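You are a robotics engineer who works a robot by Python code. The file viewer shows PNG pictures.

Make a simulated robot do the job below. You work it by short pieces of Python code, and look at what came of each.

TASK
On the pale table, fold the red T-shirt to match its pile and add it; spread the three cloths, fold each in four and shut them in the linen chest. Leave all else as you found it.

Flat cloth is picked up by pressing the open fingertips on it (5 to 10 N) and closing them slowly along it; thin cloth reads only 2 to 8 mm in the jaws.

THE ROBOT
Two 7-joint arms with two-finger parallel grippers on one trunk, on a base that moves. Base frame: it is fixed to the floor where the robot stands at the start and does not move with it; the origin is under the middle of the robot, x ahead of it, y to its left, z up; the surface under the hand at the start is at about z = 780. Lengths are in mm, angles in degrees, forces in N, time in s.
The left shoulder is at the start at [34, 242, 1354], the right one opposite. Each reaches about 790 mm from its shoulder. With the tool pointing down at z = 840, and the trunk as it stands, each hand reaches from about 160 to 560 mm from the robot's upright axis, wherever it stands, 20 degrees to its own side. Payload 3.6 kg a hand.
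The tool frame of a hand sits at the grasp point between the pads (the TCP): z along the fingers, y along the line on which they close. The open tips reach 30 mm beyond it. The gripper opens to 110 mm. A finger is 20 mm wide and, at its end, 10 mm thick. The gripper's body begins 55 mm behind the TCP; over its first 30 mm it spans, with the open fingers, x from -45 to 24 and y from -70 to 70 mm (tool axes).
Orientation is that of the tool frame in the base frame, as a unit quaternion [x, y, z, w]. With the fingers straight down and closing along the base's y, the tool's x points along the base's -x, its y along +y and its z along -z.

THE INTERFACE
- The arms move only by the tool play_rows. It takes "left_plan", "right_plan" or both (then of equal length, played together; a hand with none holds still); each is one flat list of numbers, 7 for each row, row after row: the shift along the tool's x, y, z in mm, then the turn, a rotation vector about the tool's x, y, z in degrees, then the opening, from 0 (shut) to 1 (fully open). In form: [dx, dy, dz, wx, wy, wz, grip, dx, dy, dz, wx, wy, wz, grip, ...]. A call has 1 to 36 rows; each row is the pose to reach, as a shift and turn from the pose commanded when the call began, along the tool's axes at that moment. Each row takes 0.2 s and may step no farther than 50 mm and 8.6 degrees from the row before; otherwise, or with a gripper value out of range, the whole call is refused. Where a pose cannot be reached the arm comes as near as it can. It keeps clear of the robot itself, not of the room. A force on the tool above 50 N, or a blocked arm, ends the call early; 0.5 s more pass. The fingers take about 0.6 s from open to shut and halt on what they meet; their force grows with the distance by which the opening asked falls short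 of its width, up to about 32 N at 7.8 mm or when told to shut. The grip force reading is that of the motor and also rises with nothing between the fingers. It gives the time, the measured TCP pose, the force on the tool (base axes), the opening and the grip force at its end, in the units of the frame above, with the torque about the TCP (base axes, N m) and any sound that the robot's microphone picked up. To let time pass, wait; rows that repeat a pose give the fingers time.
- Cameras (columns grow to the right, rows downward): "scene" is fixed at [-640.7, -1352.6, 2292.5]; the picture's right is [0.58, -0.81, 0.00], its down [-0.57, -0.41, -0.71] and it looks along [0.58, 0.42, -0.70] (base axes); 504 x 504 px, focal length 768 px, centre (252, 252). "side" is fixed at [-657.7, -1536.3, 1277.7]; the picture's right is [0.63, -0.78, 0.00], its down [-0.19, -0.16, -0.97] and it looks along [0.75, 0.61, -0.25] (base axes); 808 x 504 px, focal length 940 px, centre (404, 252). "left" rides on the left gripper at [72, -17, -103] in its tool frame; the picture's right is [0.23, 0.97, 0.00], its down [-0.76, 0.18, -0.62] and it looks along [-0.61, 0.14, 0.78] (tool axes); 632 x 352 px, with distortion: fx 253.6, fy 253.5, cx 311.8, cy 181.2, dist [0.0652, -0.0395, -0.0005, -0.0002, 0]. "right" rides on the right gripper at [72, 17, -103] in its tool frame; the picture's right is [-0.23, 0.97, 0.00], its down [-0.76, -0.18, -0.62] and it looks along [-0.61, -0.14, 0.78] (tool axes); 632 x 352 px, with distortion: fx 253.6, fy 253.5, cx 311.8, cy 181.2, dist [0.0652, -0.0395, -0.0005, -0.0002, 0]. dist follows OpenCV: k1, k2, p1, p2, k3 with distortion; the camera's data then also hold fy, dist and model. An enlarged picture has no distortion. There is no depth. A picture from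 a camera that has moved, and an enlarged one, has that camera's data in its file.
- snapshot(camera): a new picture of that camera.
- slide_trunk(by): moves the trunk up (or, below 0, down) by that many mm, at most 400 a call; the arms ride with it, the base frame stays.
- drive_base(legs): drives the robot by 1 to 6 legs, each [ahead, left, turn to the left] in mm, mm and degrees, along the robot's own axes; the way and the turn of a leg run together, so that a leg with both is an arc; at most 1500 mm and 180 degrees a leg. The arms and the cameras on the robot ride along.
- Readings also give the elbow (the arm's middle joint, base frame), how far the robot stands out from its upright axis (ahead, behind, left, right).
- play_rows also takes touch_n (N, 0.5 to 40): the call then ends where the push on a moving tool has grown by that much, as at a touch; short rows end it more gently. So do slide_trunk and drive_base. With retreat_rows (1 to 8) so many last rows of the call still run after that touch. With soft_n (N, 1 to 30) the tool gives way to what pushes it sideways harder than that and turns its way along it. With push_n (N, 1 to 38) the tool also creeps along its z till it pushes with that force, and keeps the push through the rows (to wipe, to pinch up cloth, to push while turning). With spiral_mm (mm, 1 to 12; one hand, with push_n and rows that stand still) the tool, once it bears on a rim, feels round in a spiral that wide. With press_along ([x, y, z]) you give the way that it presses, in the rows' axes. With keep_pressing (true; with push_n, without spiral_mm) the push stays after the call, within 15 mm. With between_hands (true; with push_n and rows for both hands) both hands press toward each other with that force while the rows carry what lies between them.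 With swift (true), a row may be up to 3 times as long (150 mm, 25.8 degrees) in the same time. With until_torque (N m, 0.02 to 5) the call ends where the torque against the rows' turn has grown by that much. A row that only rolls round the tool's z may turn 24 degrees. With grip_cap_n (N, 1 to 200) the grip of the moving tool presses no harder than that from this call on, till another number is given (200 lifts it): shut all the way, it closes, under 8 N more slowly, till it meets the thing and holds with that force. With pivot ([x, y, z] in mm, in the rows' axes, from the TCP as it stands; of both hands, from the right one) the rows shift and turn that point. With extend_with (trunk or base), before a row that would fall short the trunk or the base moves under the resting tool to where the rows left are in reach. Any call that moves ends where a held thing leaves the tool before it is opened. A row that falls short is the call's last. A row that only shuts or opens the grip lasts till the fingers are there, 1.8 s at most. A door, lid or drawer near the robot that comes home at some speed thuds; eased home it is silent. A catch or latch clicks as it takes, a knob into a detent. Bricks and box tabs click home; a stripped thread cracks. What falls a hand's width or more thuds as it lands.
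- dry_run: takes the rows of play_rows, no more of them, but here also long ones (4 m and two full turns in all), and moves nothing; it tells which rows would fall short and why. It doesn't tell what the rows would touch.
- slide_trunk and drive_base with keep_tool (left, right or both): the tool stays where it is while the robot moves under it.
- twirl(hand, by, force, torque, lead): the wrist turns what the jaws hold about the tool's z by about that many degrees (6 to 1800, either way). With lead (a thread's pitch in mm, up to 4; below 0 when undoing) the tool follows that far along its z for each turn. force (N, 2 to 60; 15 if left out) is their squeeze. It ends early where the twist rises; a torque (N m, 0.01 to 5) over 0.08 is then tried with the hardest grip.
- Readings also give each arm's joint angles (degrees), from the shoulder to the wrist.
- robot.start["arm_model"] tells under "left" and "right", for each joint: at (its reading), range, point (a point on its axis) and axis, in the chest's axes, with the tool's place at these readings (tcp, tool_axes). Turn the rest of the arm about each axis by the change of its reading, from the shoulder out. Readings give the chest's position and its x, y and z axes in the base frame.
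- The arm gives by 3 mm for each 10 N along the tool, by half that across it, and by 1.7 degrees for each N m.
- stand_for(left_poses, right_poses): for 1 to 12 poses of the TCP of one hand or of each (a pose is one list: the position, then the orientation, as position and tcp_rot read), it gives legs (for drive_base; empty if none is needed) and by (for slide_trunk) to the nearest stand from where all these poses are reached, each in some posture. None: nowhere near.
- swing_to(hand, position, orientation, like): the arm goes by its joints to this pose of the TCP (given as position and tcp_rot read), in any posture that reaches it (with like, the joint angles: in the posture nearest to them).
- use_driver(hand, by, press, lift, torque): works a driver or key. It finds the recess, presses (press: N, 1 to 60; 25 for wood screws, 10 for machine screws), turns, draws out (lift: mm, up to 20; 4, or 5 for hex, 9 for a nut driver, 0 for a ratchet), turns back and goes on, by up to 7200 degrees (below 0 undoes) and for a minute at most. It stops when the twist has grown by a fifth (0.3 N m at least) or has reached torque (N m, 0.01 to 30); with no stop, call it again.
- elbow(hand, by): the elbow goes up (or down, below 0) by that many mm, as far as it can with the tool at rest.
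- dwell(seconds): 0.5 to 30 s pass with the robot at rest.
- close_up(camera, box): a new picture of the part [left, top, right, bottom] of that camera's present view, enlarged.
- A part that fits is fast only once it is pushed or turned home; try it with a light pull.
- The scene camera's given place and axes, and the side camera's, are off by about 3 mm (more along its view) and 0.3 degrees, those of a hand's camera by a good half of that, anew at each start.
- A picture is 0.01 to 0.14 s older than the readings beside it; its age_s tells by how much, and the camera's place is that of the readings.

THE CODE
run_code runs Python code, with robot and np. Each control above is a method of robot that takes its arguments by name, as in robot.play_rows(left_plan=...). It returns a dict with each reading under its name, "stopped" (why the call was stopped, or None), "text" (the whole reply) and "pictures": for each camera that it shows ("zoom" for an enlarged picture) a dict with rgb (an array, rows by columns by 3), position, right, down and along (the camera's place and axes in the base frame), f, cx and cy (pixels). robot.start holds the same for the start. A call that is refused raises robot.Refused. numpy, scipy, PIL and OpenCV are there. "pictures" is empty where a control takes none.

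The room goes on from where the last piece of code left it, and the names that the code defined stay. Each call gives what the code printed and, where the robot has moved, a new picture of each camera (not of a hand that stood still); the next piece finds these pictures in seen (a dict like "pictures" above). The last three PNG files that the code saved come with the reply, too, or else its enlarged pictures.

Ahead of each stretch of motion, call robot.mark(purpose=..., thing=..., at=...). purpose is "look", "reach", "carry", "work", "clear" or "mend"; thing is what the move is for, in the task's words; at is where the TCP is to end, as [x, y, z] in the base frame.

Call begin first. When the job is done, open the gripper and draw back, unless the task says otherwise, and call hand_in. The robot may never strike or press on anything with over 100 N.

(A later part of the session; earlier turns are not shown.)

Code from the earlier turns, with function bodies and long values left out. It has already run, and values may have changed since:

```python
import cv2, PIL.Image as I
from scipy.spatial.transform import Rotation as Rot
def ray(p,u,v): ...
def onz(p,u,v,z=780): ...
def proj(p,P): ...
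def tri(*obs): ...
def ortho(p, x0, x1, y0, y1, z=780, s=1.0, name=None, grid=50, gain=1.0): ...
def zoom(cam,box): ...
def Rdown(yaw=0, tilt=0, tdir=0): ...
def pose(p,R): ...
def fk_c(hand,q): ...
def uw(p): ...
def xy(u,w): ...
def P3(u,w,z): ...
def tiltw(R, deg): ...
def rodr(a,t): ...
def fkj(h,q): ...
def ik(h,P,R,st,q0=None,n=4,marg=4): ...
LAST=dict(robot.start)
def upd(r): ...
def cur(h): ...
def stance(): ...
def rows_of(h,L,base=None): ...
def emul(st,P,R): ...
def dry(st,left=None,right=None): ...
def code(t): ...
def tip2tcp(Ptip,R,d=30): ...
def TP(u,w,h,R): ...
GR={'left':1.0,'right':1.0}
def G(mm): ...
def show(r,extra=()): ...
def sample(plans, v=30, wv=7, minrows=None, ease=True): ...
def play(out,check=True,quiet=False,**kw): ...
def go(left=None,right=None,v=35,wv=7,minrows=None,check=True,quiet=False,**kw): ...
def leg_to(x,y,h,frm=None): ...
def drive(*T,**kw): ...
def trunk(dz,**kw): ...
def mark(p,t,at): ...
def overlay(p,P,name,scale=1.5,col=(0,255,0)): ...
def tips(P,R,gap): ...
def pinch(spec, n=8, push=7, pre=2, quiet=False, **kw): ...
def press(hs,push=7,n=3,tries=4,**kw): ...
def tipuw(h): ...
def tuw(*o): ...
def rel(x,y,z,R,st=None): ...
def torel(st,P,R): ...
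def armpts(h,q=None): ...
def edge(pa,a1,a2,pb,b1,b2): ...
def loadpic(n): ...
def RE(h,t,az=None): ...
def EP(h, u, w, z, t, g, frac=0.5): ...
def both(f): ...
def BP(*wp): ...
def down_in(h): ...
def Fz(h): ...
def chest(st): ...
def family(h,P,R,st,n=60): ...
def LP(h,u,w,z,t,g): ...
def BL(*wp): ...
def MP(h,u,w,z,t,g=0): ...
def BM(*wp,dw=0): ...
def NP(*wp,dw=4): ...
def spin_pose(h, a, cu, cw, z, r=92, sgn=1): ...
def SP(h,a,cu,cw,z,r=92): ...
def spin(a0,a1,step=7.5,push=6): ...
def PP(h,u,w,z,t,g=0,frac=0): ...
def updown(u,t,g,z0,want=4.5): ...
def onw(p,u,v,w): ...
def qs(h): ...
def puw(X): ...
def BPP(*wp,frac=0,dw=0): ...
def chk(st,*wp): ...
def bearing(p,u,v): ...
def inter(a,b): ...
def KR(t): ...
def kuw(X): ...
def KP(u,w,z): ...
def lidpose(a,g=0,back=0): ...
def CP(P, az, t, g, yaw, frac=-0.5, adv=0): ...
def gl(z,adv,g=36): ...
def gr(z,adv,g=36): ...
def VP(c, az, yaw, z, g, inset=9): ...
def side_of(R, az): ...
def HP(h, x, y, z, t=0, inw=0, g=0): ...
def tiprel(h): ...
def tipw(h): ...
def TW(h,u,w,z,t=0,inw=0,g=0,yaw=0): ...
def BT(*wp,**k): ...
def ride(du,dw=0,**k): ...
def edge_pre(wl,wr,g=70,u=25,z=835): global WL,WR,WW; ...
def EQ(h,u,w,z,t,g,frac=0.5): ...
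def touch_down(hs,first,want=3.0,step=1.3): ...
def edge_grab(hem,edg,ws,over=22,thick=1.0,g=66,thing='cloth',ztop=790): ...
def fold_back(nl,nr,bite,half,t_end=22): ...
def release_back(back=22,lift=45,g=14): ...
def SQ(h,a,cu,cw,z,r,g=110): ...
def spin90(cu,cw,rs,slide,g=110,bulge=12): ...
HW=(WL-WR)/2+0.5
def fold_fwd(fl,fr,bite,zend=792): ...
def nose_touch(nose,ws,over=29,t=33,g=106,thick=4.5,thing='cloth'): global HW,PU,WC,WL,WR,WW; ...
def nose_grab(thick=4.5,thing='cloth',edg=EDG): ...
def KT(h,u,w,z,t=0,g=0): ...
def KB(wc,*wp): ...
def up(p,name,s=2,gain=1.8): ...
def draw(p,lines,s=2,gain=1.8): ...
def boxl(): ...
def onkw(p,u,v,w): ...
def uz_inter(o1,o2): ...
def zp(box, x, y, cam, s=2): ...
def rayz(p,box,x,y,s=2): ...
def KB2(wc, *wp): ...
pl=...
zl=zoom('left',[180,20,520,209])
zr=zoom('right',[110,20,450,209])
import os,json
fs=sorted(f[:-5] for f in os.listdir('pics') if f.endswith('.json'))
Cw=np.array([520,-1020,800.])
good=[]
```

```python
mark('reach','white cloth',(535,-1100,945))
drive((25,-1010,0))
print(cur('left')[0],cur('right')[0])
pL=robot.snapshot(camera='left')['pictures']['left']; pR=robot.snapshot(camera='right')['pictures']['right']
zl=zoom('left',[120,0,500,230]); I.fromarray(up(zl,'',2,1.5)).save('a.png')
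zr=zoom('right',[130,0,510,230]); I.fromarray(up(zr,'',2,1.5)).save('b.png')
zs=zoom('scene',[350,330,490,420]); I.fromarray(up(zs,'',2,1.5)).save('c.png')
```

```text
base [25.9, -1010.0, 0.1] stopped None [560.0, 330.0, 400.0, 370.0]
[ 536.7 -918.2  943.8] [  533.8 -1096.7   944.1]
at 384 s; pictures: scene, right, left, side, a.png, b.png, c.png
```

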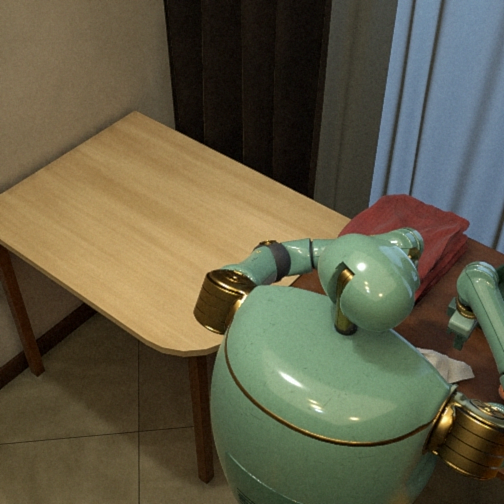

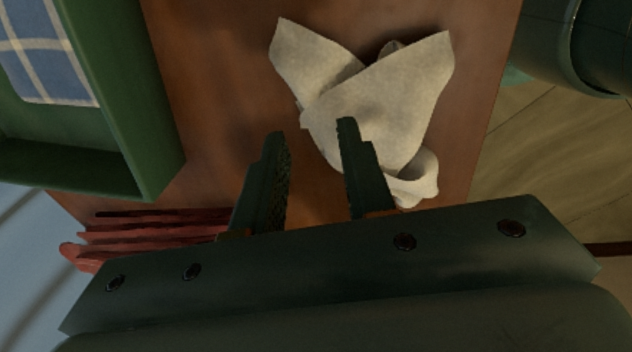

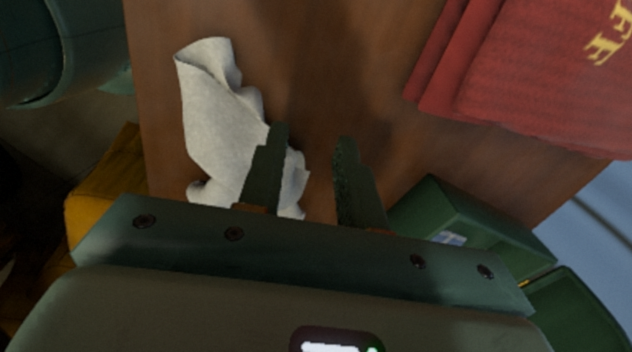

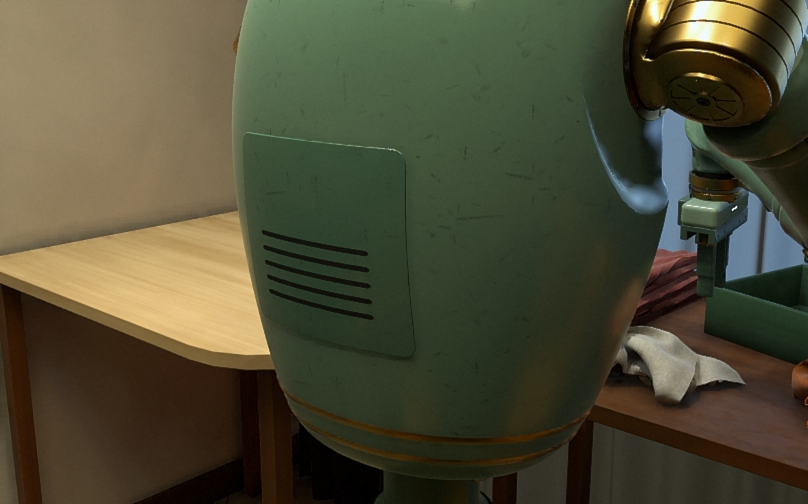

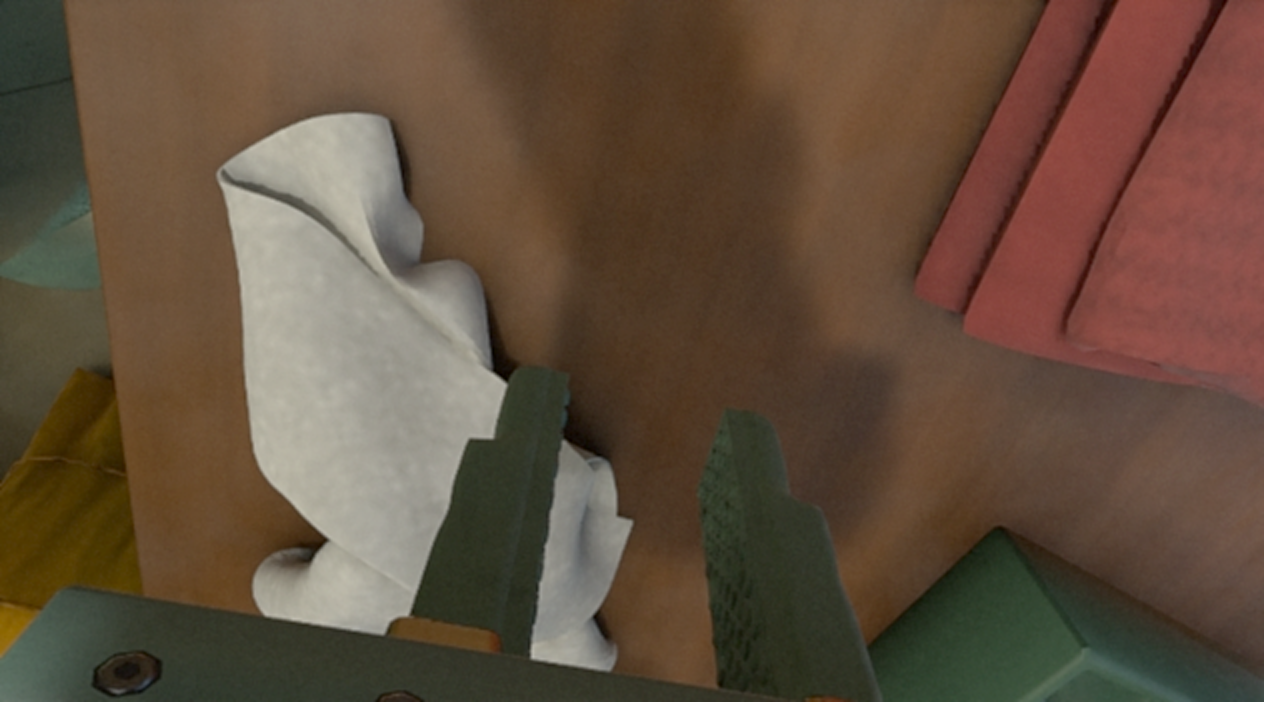

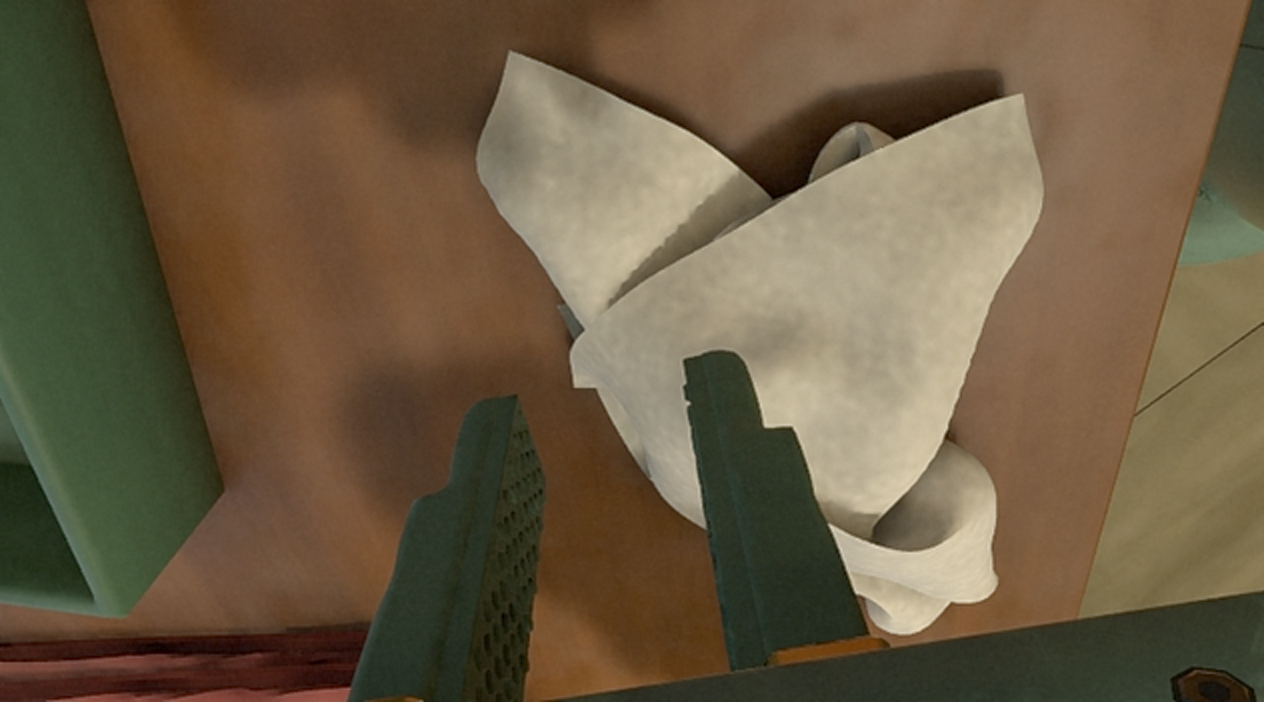

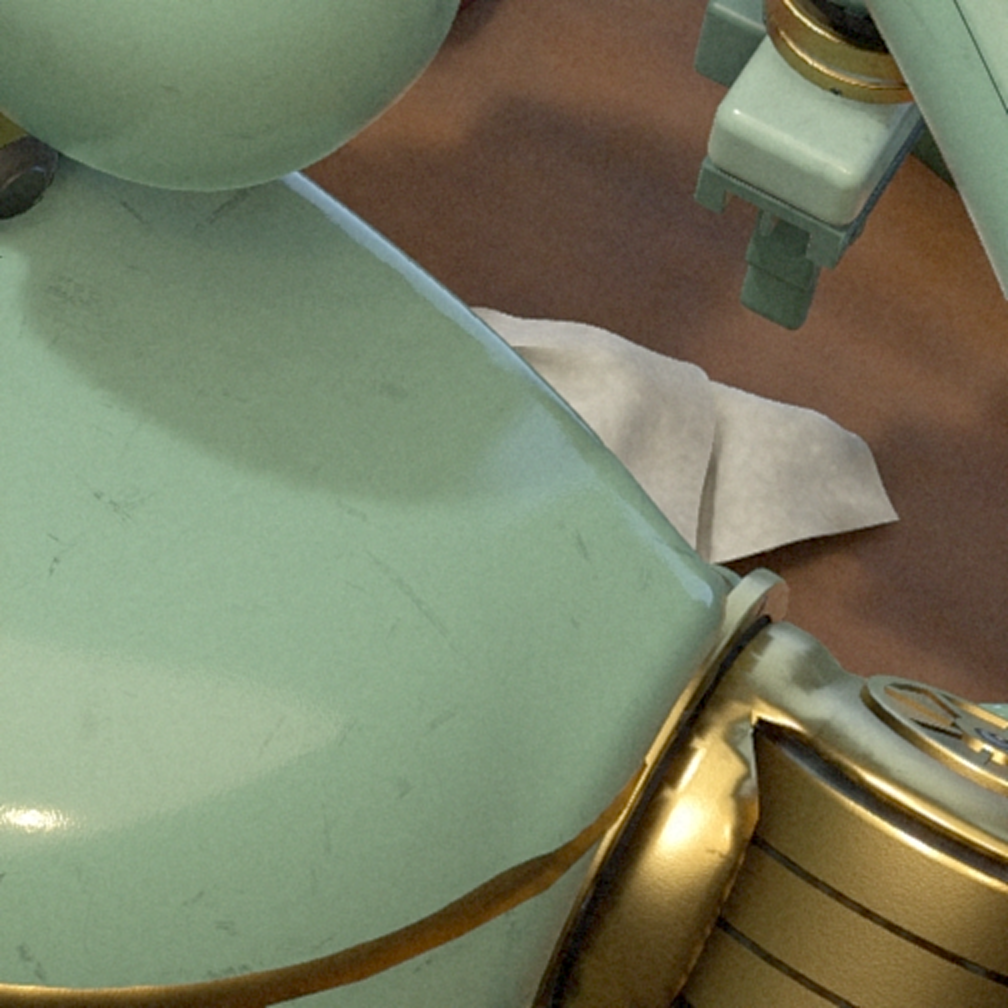

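```python
ZL0,ZR0=zl,zr; PL0,PR0=pL,pR
za=zoom('right',[265,70,375,170]); I.fromarray(up(za,'',2.5,1.5)).save('a.png')
zb=zoom('left',[260,130,330,230]); I.fromarray(up(zb,'',2.5,1.5)).save('b.png')
zc=zoom('side',[610,315,750,415]); I.fromarray(up(zc,'',1.6,1.5)).save('c.png')
```

```text
at 384 s; pictures: a.png, b.png, c.png
```

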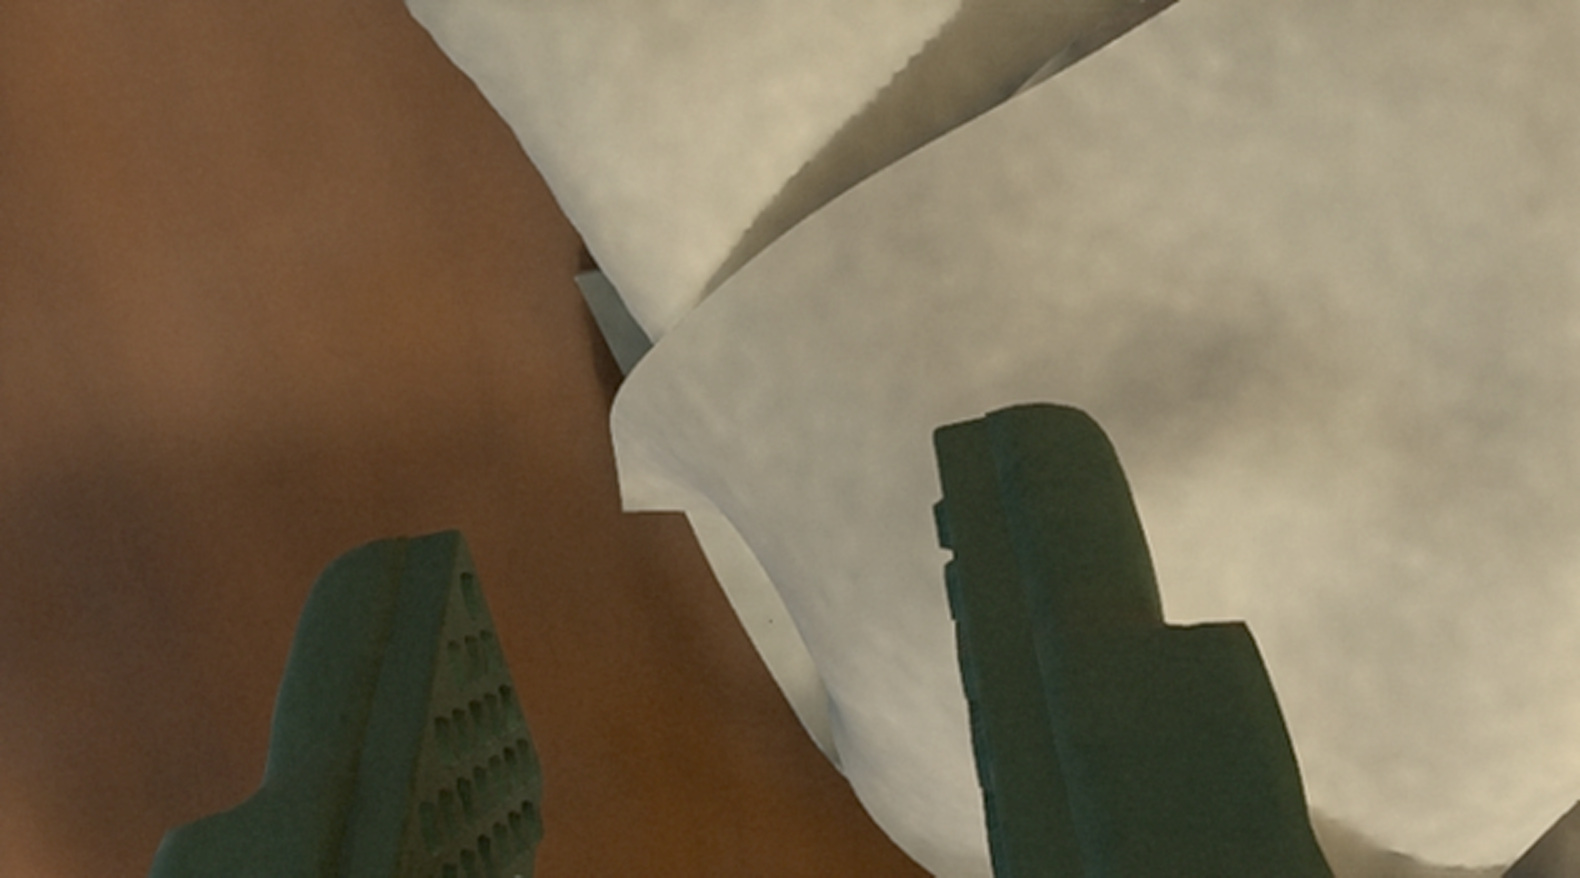

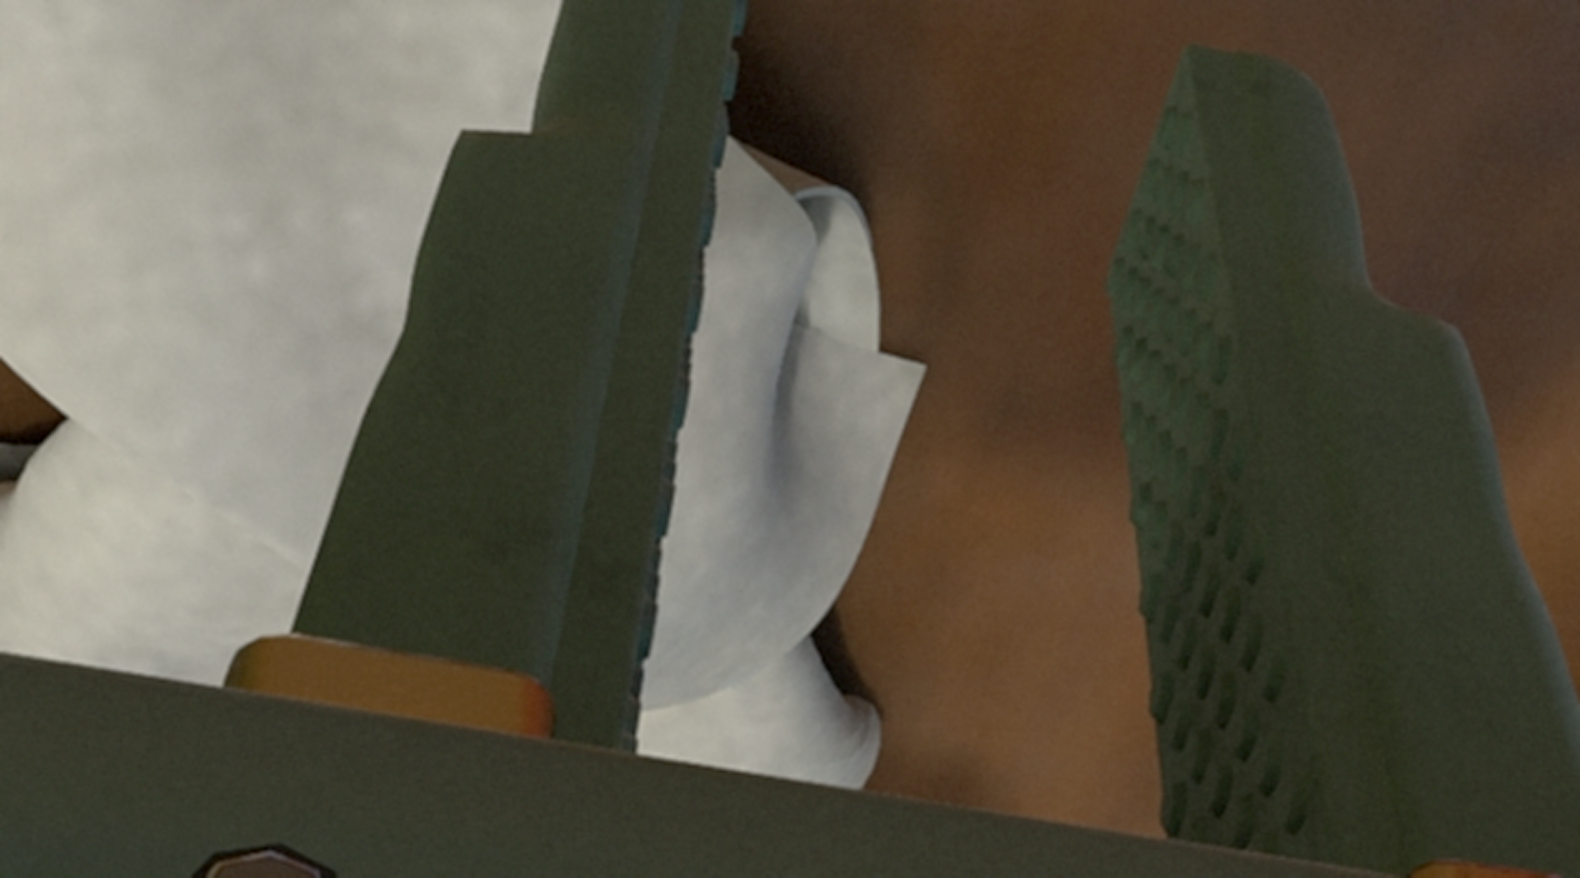

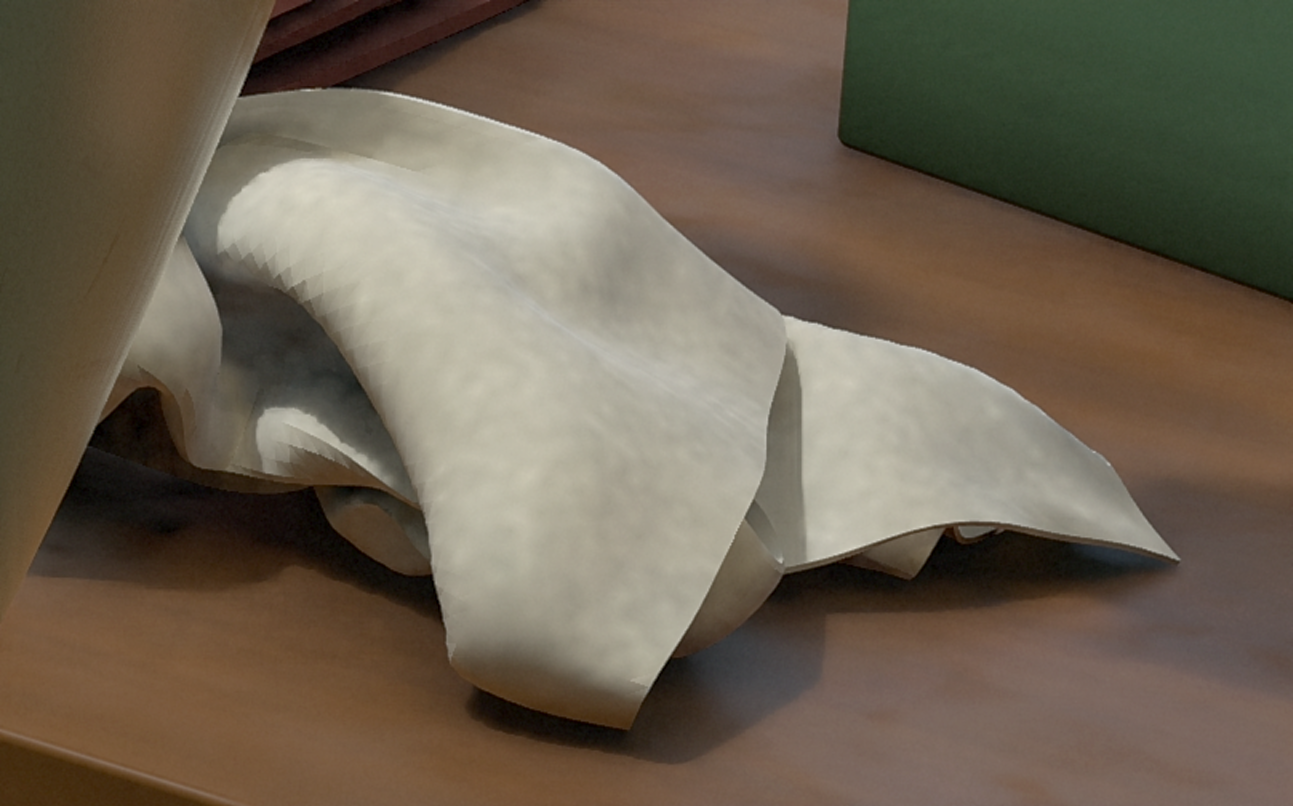

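```python
def crop(n,box,s,gain=1.5):
    p=loadpic(n); im=up(p,'',s,gain); return im[int(box[1]*s):int(box[3]*s),int(box[0]*s):int(box[2]*s)]
I.fromarray(crop('785_right',[470,70,632,225],6)).save('a.png')
I.fromarray(np.hstack([crop('785_left',[0,0,150,120],5),crop('816_left',[0,0,130,120],5)])).save('b.png')
I.fromarray(crop('004_zoom',[250,230,700,460],3)).save('c.png')
```

```text
at 384 s; pictures: a.png, b.png, c.png
```

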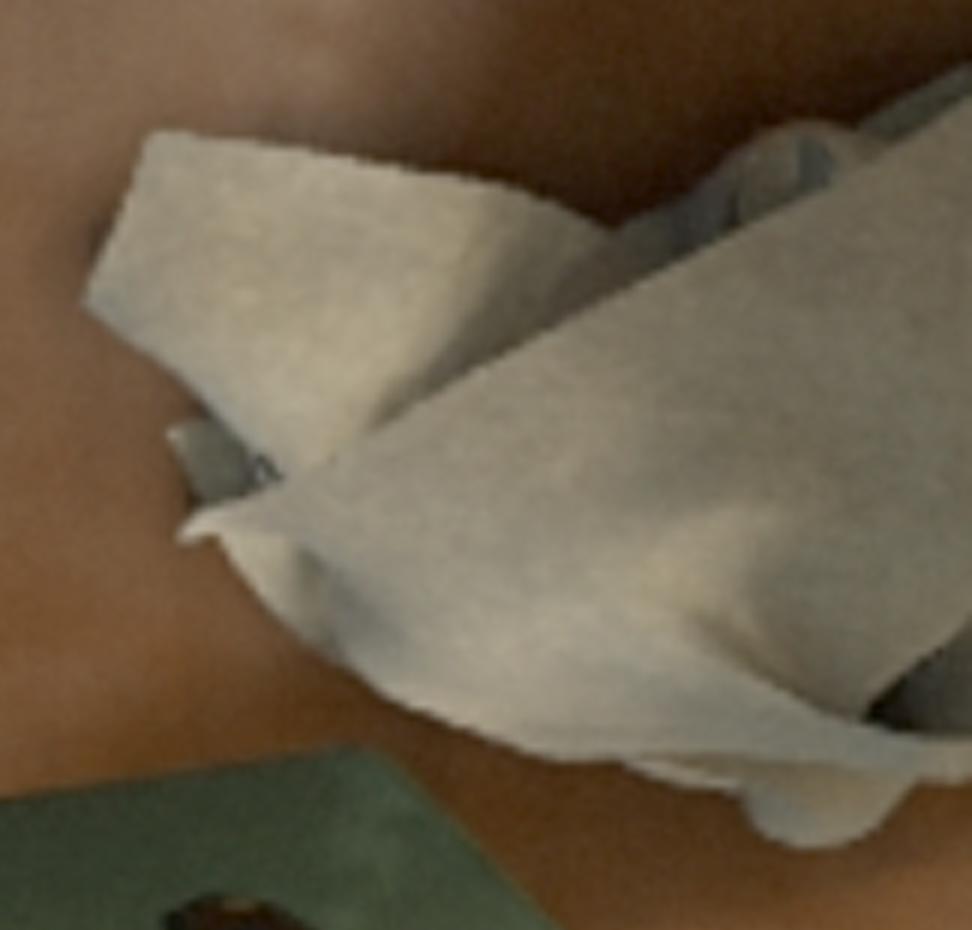

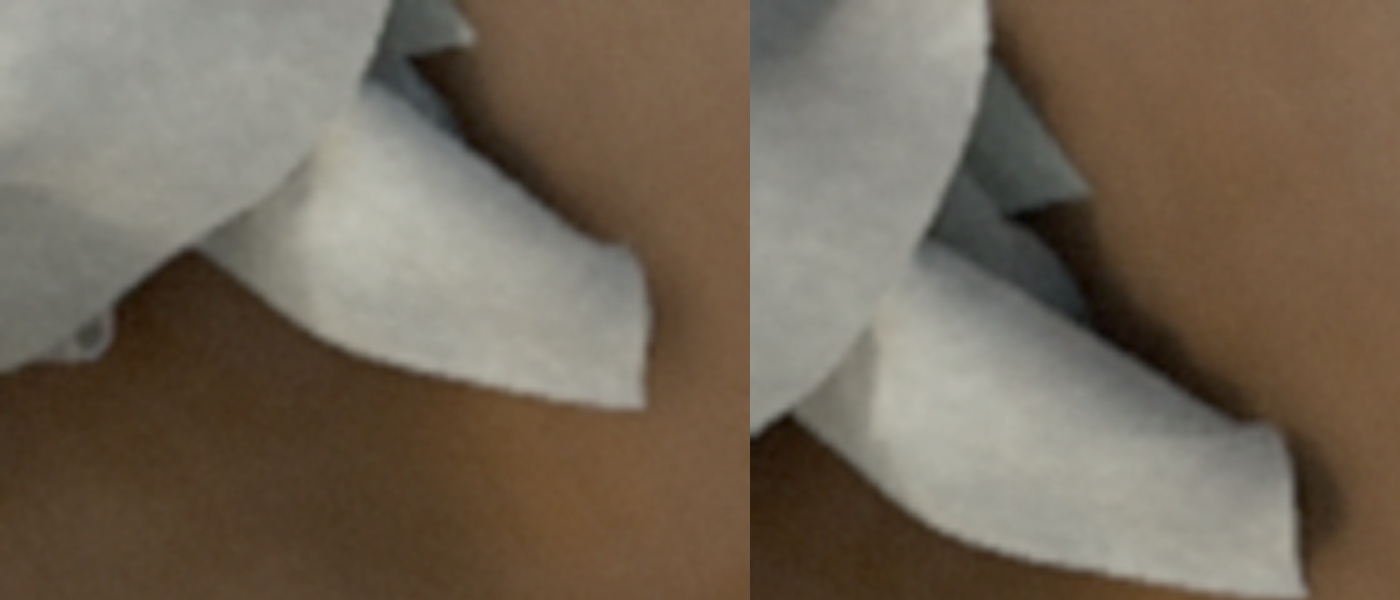

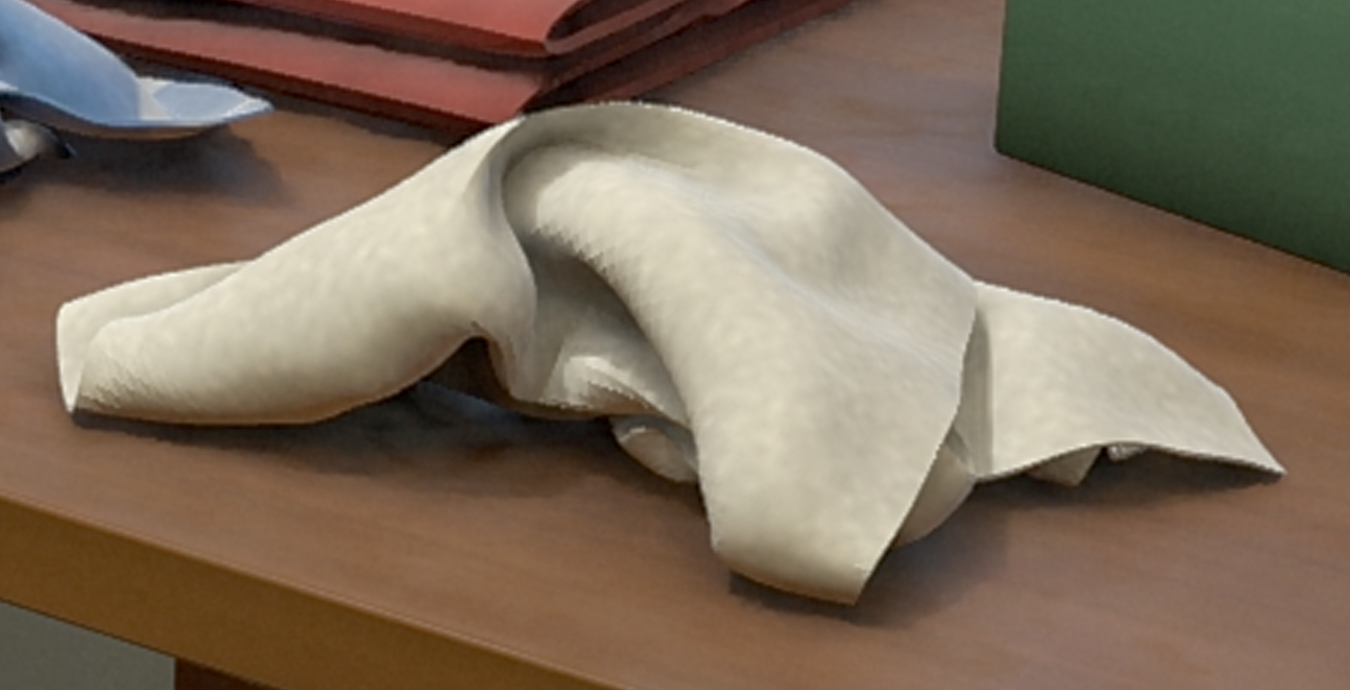

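```python
p5r,p5l,p6r,p6l=loadpic('785_right'),loadpic('785_left'),loadpic('816_right'),loadpic('816_left')
def T(name,*o):
    X,r=tri(*o); print(name,X.round(1),r); return X
Cc=T('C',(za,623/2.5,511/2.5),(zb,926/2.5,367/2.5),(p5r,470+180/6,70+542/6))
T('C2',(za,623/2.5,511/2.5),(zb,926/2.5,367/2.5))
Ac=T('A',(ZR0,255,26),(zc,1180/1.6,561/1.6),(p5r,470+150/6,70+130/6),(p5l,646/5,409/5),(p6l,(1306-750)/5,594/5))
T('A hands',(ZR0,255,26),(p5l,646/5,409/5),(p6l,(1306-750)/5,594/5))
T('A bend',(ZR0,238,80),(p5r,470+84/6,70+300/6),(p5l,637/5,250/5),(p6l,(1282-750)/5,427/5))
T('A hem',(ZR0,345,65),(p5l,340/5,345/5),(p6l,(935-750)/5,525/5))
Dc=T('D',(za,575/2.5,275/2.5),(p5l,474/5,43/5),(p6l,(1092-750)/5,198/5),(p5r,470+168/6,70+432/6))
Bc=T('B',(ZR0,511,47),(zc,630/1.6,728/1.6))
# hems near C: epipolar search by height
def trace(p,pts,q,s):
    for x,y in pts:
        print((x,y),[(z,(proj(q,onz(p,x/2.5,y/2.5,z))*s).round(0).tolist()) for z in (800,810,820,830)])
trace(za,[(685,512),(612,410),(660,340),(800,225)],zb,2.5)
```

```text
C [  577.1 -1039.4   783.5] [0.2 2.2 2.3]
C2 [  578.2 -1039.    783.3] [1.1 1.1]
A [  569.2 -1146.2   782.5] [1.  3.4 3.4 2.6 2.2]
A hands [  569.6 -1147.2   779. ] [1.  1.3 0.3]
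A bend [  585.8 -1115.6   781.7] [5.9 3.8 1.9 2.3]
A hem [  521.9 -1119.8   791.6] [2.5 2.7 0.2]
D [  575.1 -1072.    781.3] [1.5 1.4 1.7 2.5]
B [  430.6 -1106.5   790.5] [1.2 1.2]
(685, 512) [(800, [829.0, 463.0]), (810, [809.0, 533.0]), (820, [789.0, 606.0]), (830, [768.0, 681.0])]
(612, 410) [(800, [845.0, 541.0]), (810, [826.0, 608.0]), (820, [806.0, 676.0]), (830, [785.0, 747.0])]
(660, 340) [(800, [784.0, 573.0]), (810, [767.0, 637.0]), (820, [748.0, 705.0]), (830, [729.0, 774.0])]
(800, 225) [(800, [649.0, 609.0]), (810, [635.0, 673.0]), (820, [620.0, 739.0]), (830, [604.0, 807.0])]
at 384 s; pictures: none, as the robot has not moved
```

```python
for x,y in((910,578),(965,541),(1000,533),(1110,460)): print((x,y),onz(zc,x/1.6,y/1.6,783).round(0))
ims=[ortho(p,500,620,-1180,-1040,785,4,None,20,1.3) for p in (ZR0,p5r,p5l,p6l)]
I.fromarray(np.vstack([np.hstack(ims[:2]),np.hstack(ims[2:])])).save('a.png')
zd=zoom('side',[690,350,755,400]); I.fromarray(up(zd,'',1.5,1.6)).save('b.png')
print(LAST['right_joint angles'])
```

```text
(910, 578) [  537. -1109.   783.]
(965, 541) [  559. -1110.   783.]
(1000, 533) [  567. -1114.   783.]
(1110, 460) [  612. -1116.   783.]
[54.8, 14.1, -52.4, 88.4, 90.6, -132.1, 10.4]
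at 384 s; pictures: a.png, b.png
```

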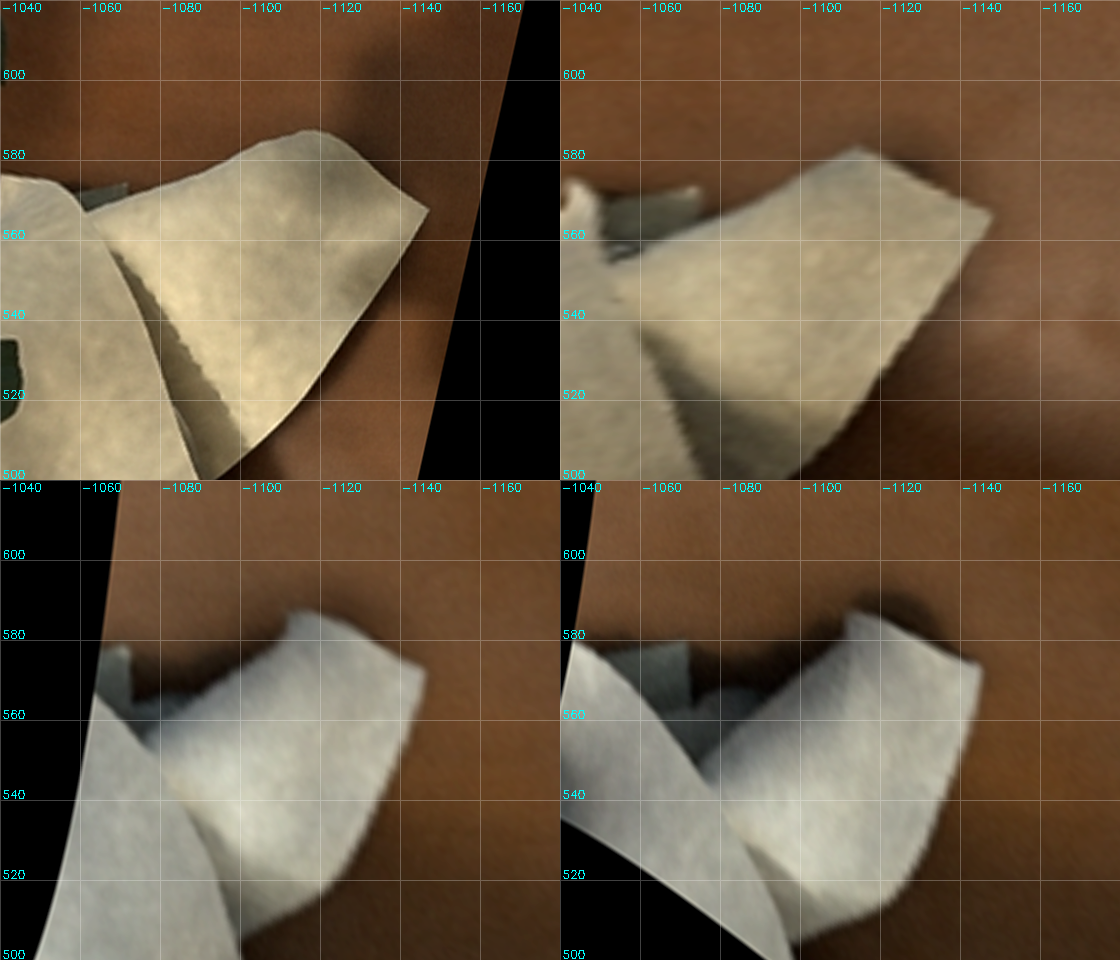

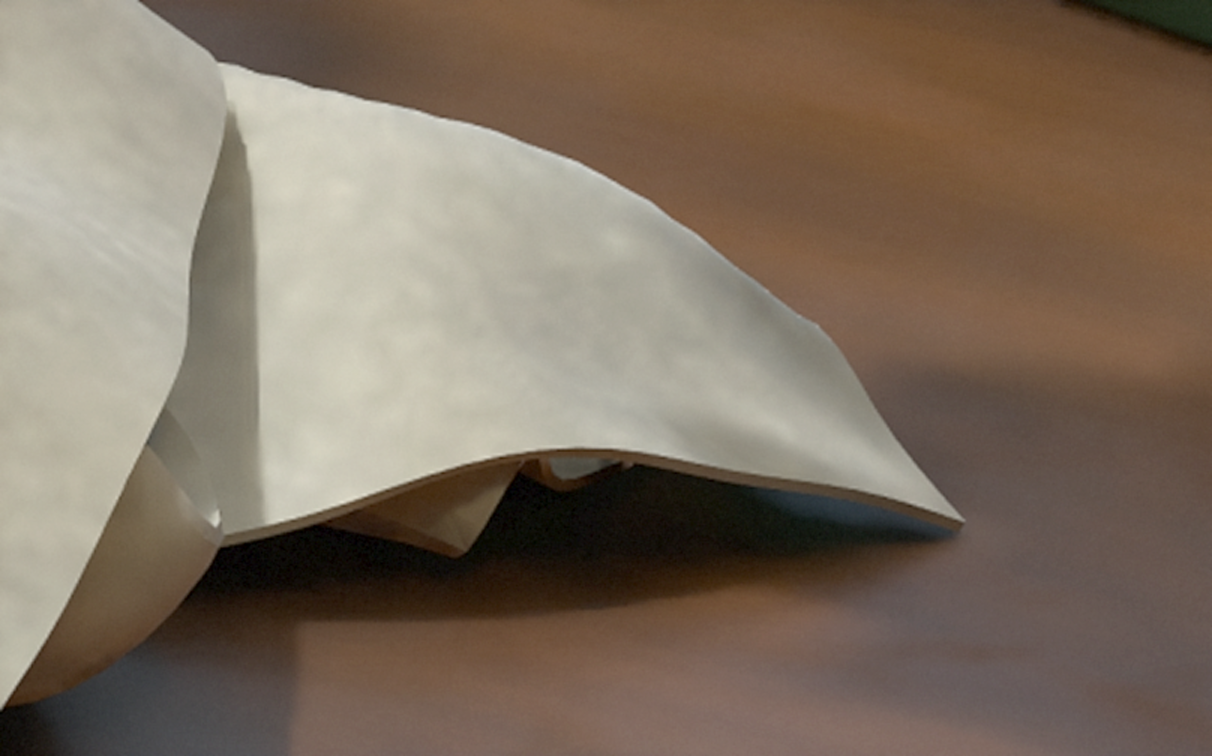

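```python
cA=np.array([568,-1147.]); 
P,R,g=VP(cA,106,16,785,27,inset=6)
mark('reach','white cloth',P)
go(right=[(P+[-8,10,80],Rdown(35,3,0),G(27)),(P+[0,0,28],R,g),(P,R,g)],v=[30,24,12],wv=8,quiet=True)
press(['right'],7,3)
zr=zoom('right',[220,50,420,190]); I.fromarray(up(zr,'',2,1.5)).save('a.png')
zd=zoom('side',[670,330,780,410]); I.fromarray(up(zd,'',1.2,1.6)).save('b.png')
```

```text
press [('right', 813.9, [-0.5, -0.9, 8.8])] 387.8
at 388 s; pictures: scene, right, side, a.png, b.png
```

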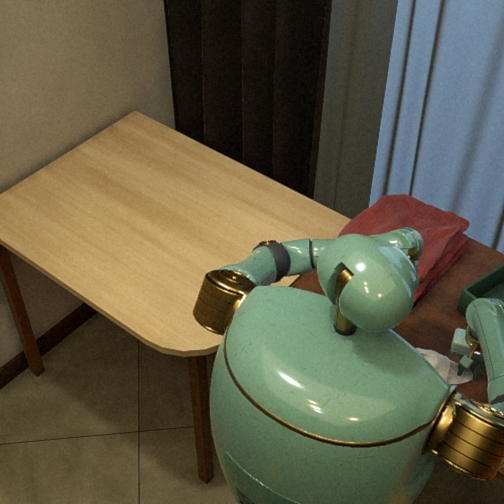

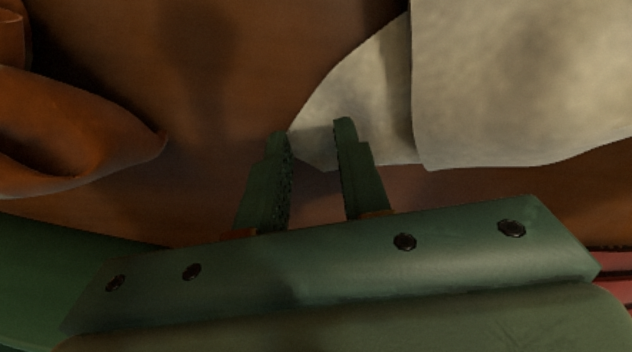

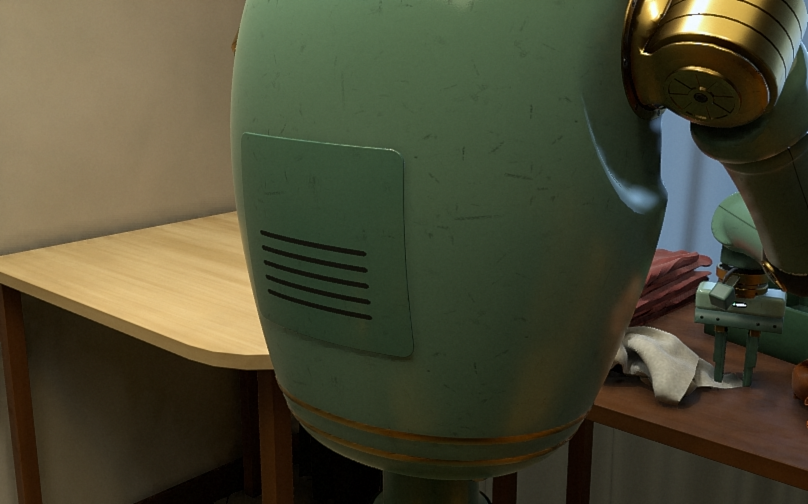

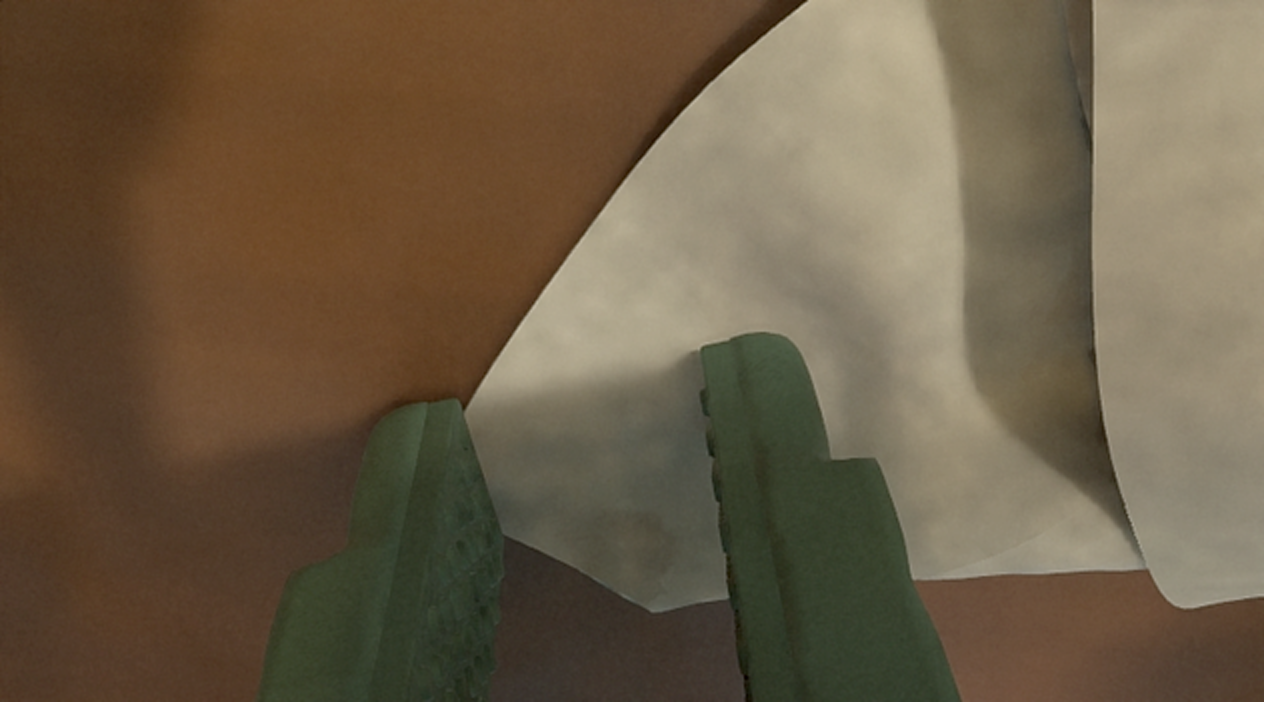

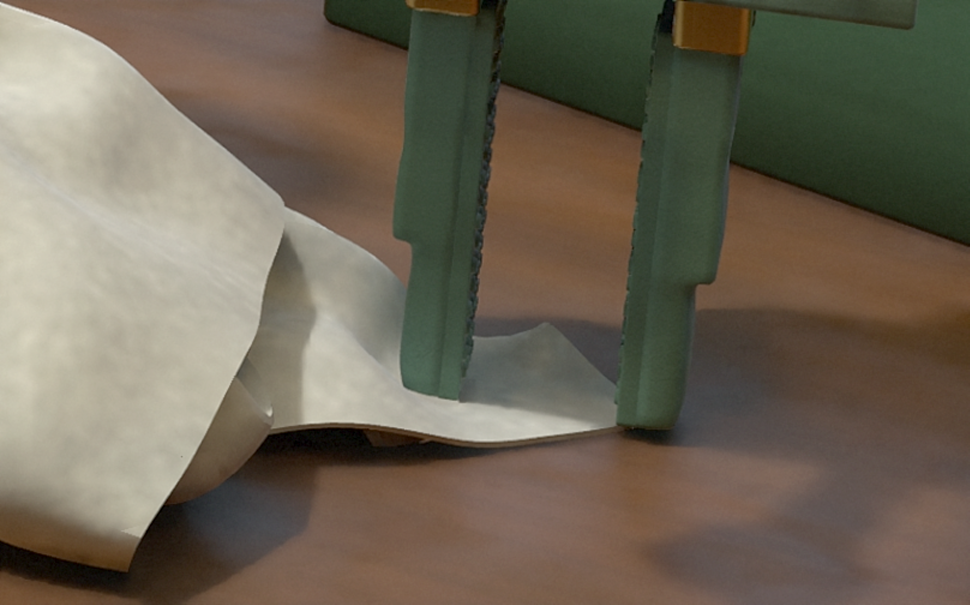

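```python
p,R=cur('right'); M=R.inv().apply(LAST['right_moment']); F=R.inv().apply(LAST['right_wrist_force']); print(M,F,LAST['right_moment'])
print('load offset along tool y',(M[0]*1000+30*F[1])/F[2], 'tool y',R.apply([0,1,0]),R.apply([0,0,1]))
zd=zoom('side',[705,372,765,396]); I.fromarray(up(zd,'',1.6,1.8)).save('b.png')
```

```text
[-0.2  0.1 -0. ] [ 0.7 -0.7 -8.8] [0.2, 0.15, 0.02]
load offset along tool y 28.925860568560893 tool y [-0.3  1.   0. ] [-0.  0. -1.]
at 388 s; pictures: b.png
```

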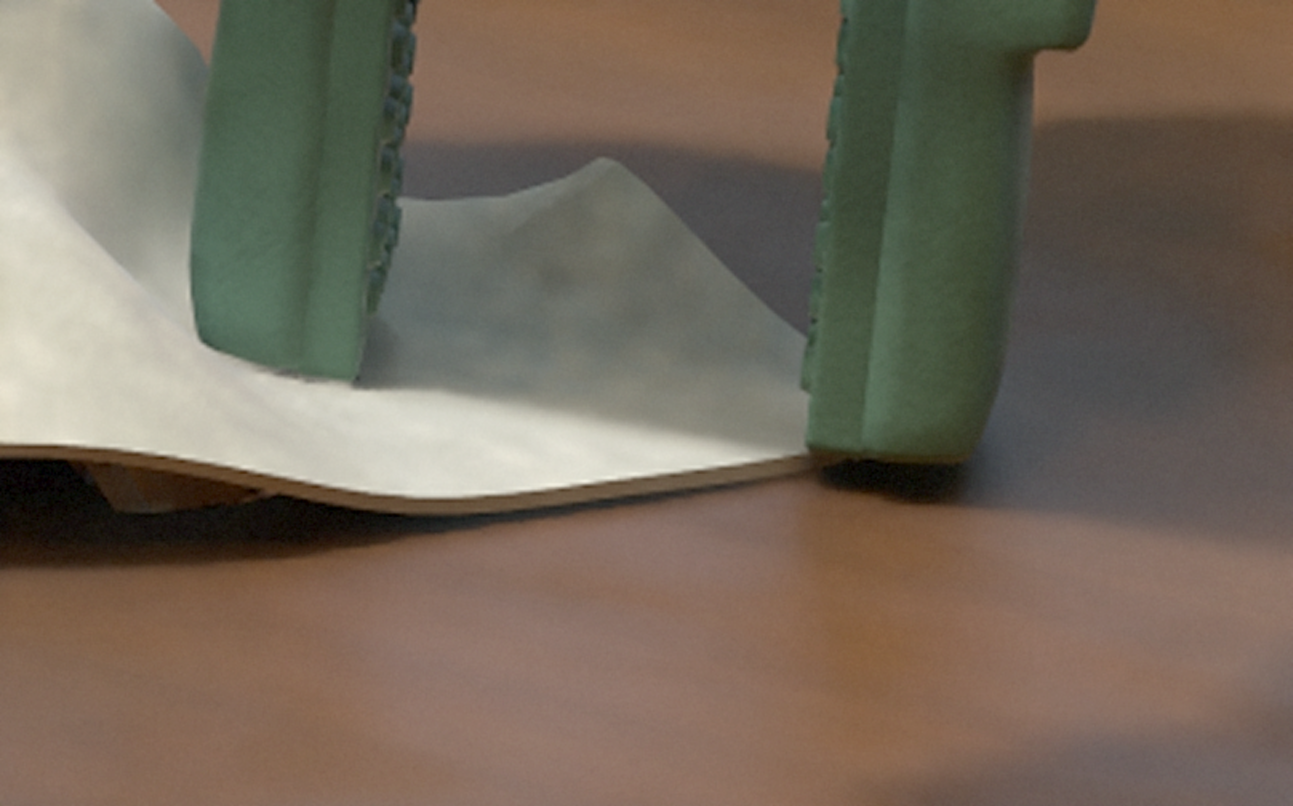

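```python
def pinch_lean(h,side,a0,a1,n=5,push=8,pre=2):
    # the finger at side*y stays put; the hand leans about its inner tip edge so that the other finger goes down
    g0=GR[h]*110; rows=[]; piv=np.array([0,side*g0/2,30.])
    for k in range(-pre+1,n+2):
        f=np.clip(k/n,0,1); g=g0*(1-f); ge=max(g,4); a=-side*(a0+(a1-a0)*f)*(1 if k>=0 else 0.8)
        Rr=Rot.from_euler('x',a,degrees=True); t=piv-Rr.apply([0,side*ge/2,30])
        rows+=[*t,a,0,0,g/110]
    r=upd(robot.play_rows(**{h+'_plan':[float(x) for x in rows]},push_n=push)); GR[h]=0; show(r); return r
pinch_lean('right',1,5,7.5)
print(LAST['right_moment'])
zr=zoom('right',[220,50,420,190]); I.fromarray(up(zr,'',2,1.5)).save('a.png')
zd=zoom('side',[690,352,765,400]); I.fromarray(up(zd,'',1.4,1.6)).save('b.png')
```

```text
t=389.7 stopped=None
  left p=[535.5, -918.3, 945.1] F=[-0.1, -0.1, -0.5] gap=28.9 gf=0.1
  right p=[560.9, -1120.9, 813.9] F=[0.0, -1.9, 8.3] gap=2.2 gf=32.4
  right joints allow a turn about the tool's z of: [130.0, -220.0]
[-0.12, -0.08, -0.02]
at 390 s; pictures: scene, right, side, a.png, b.png
```

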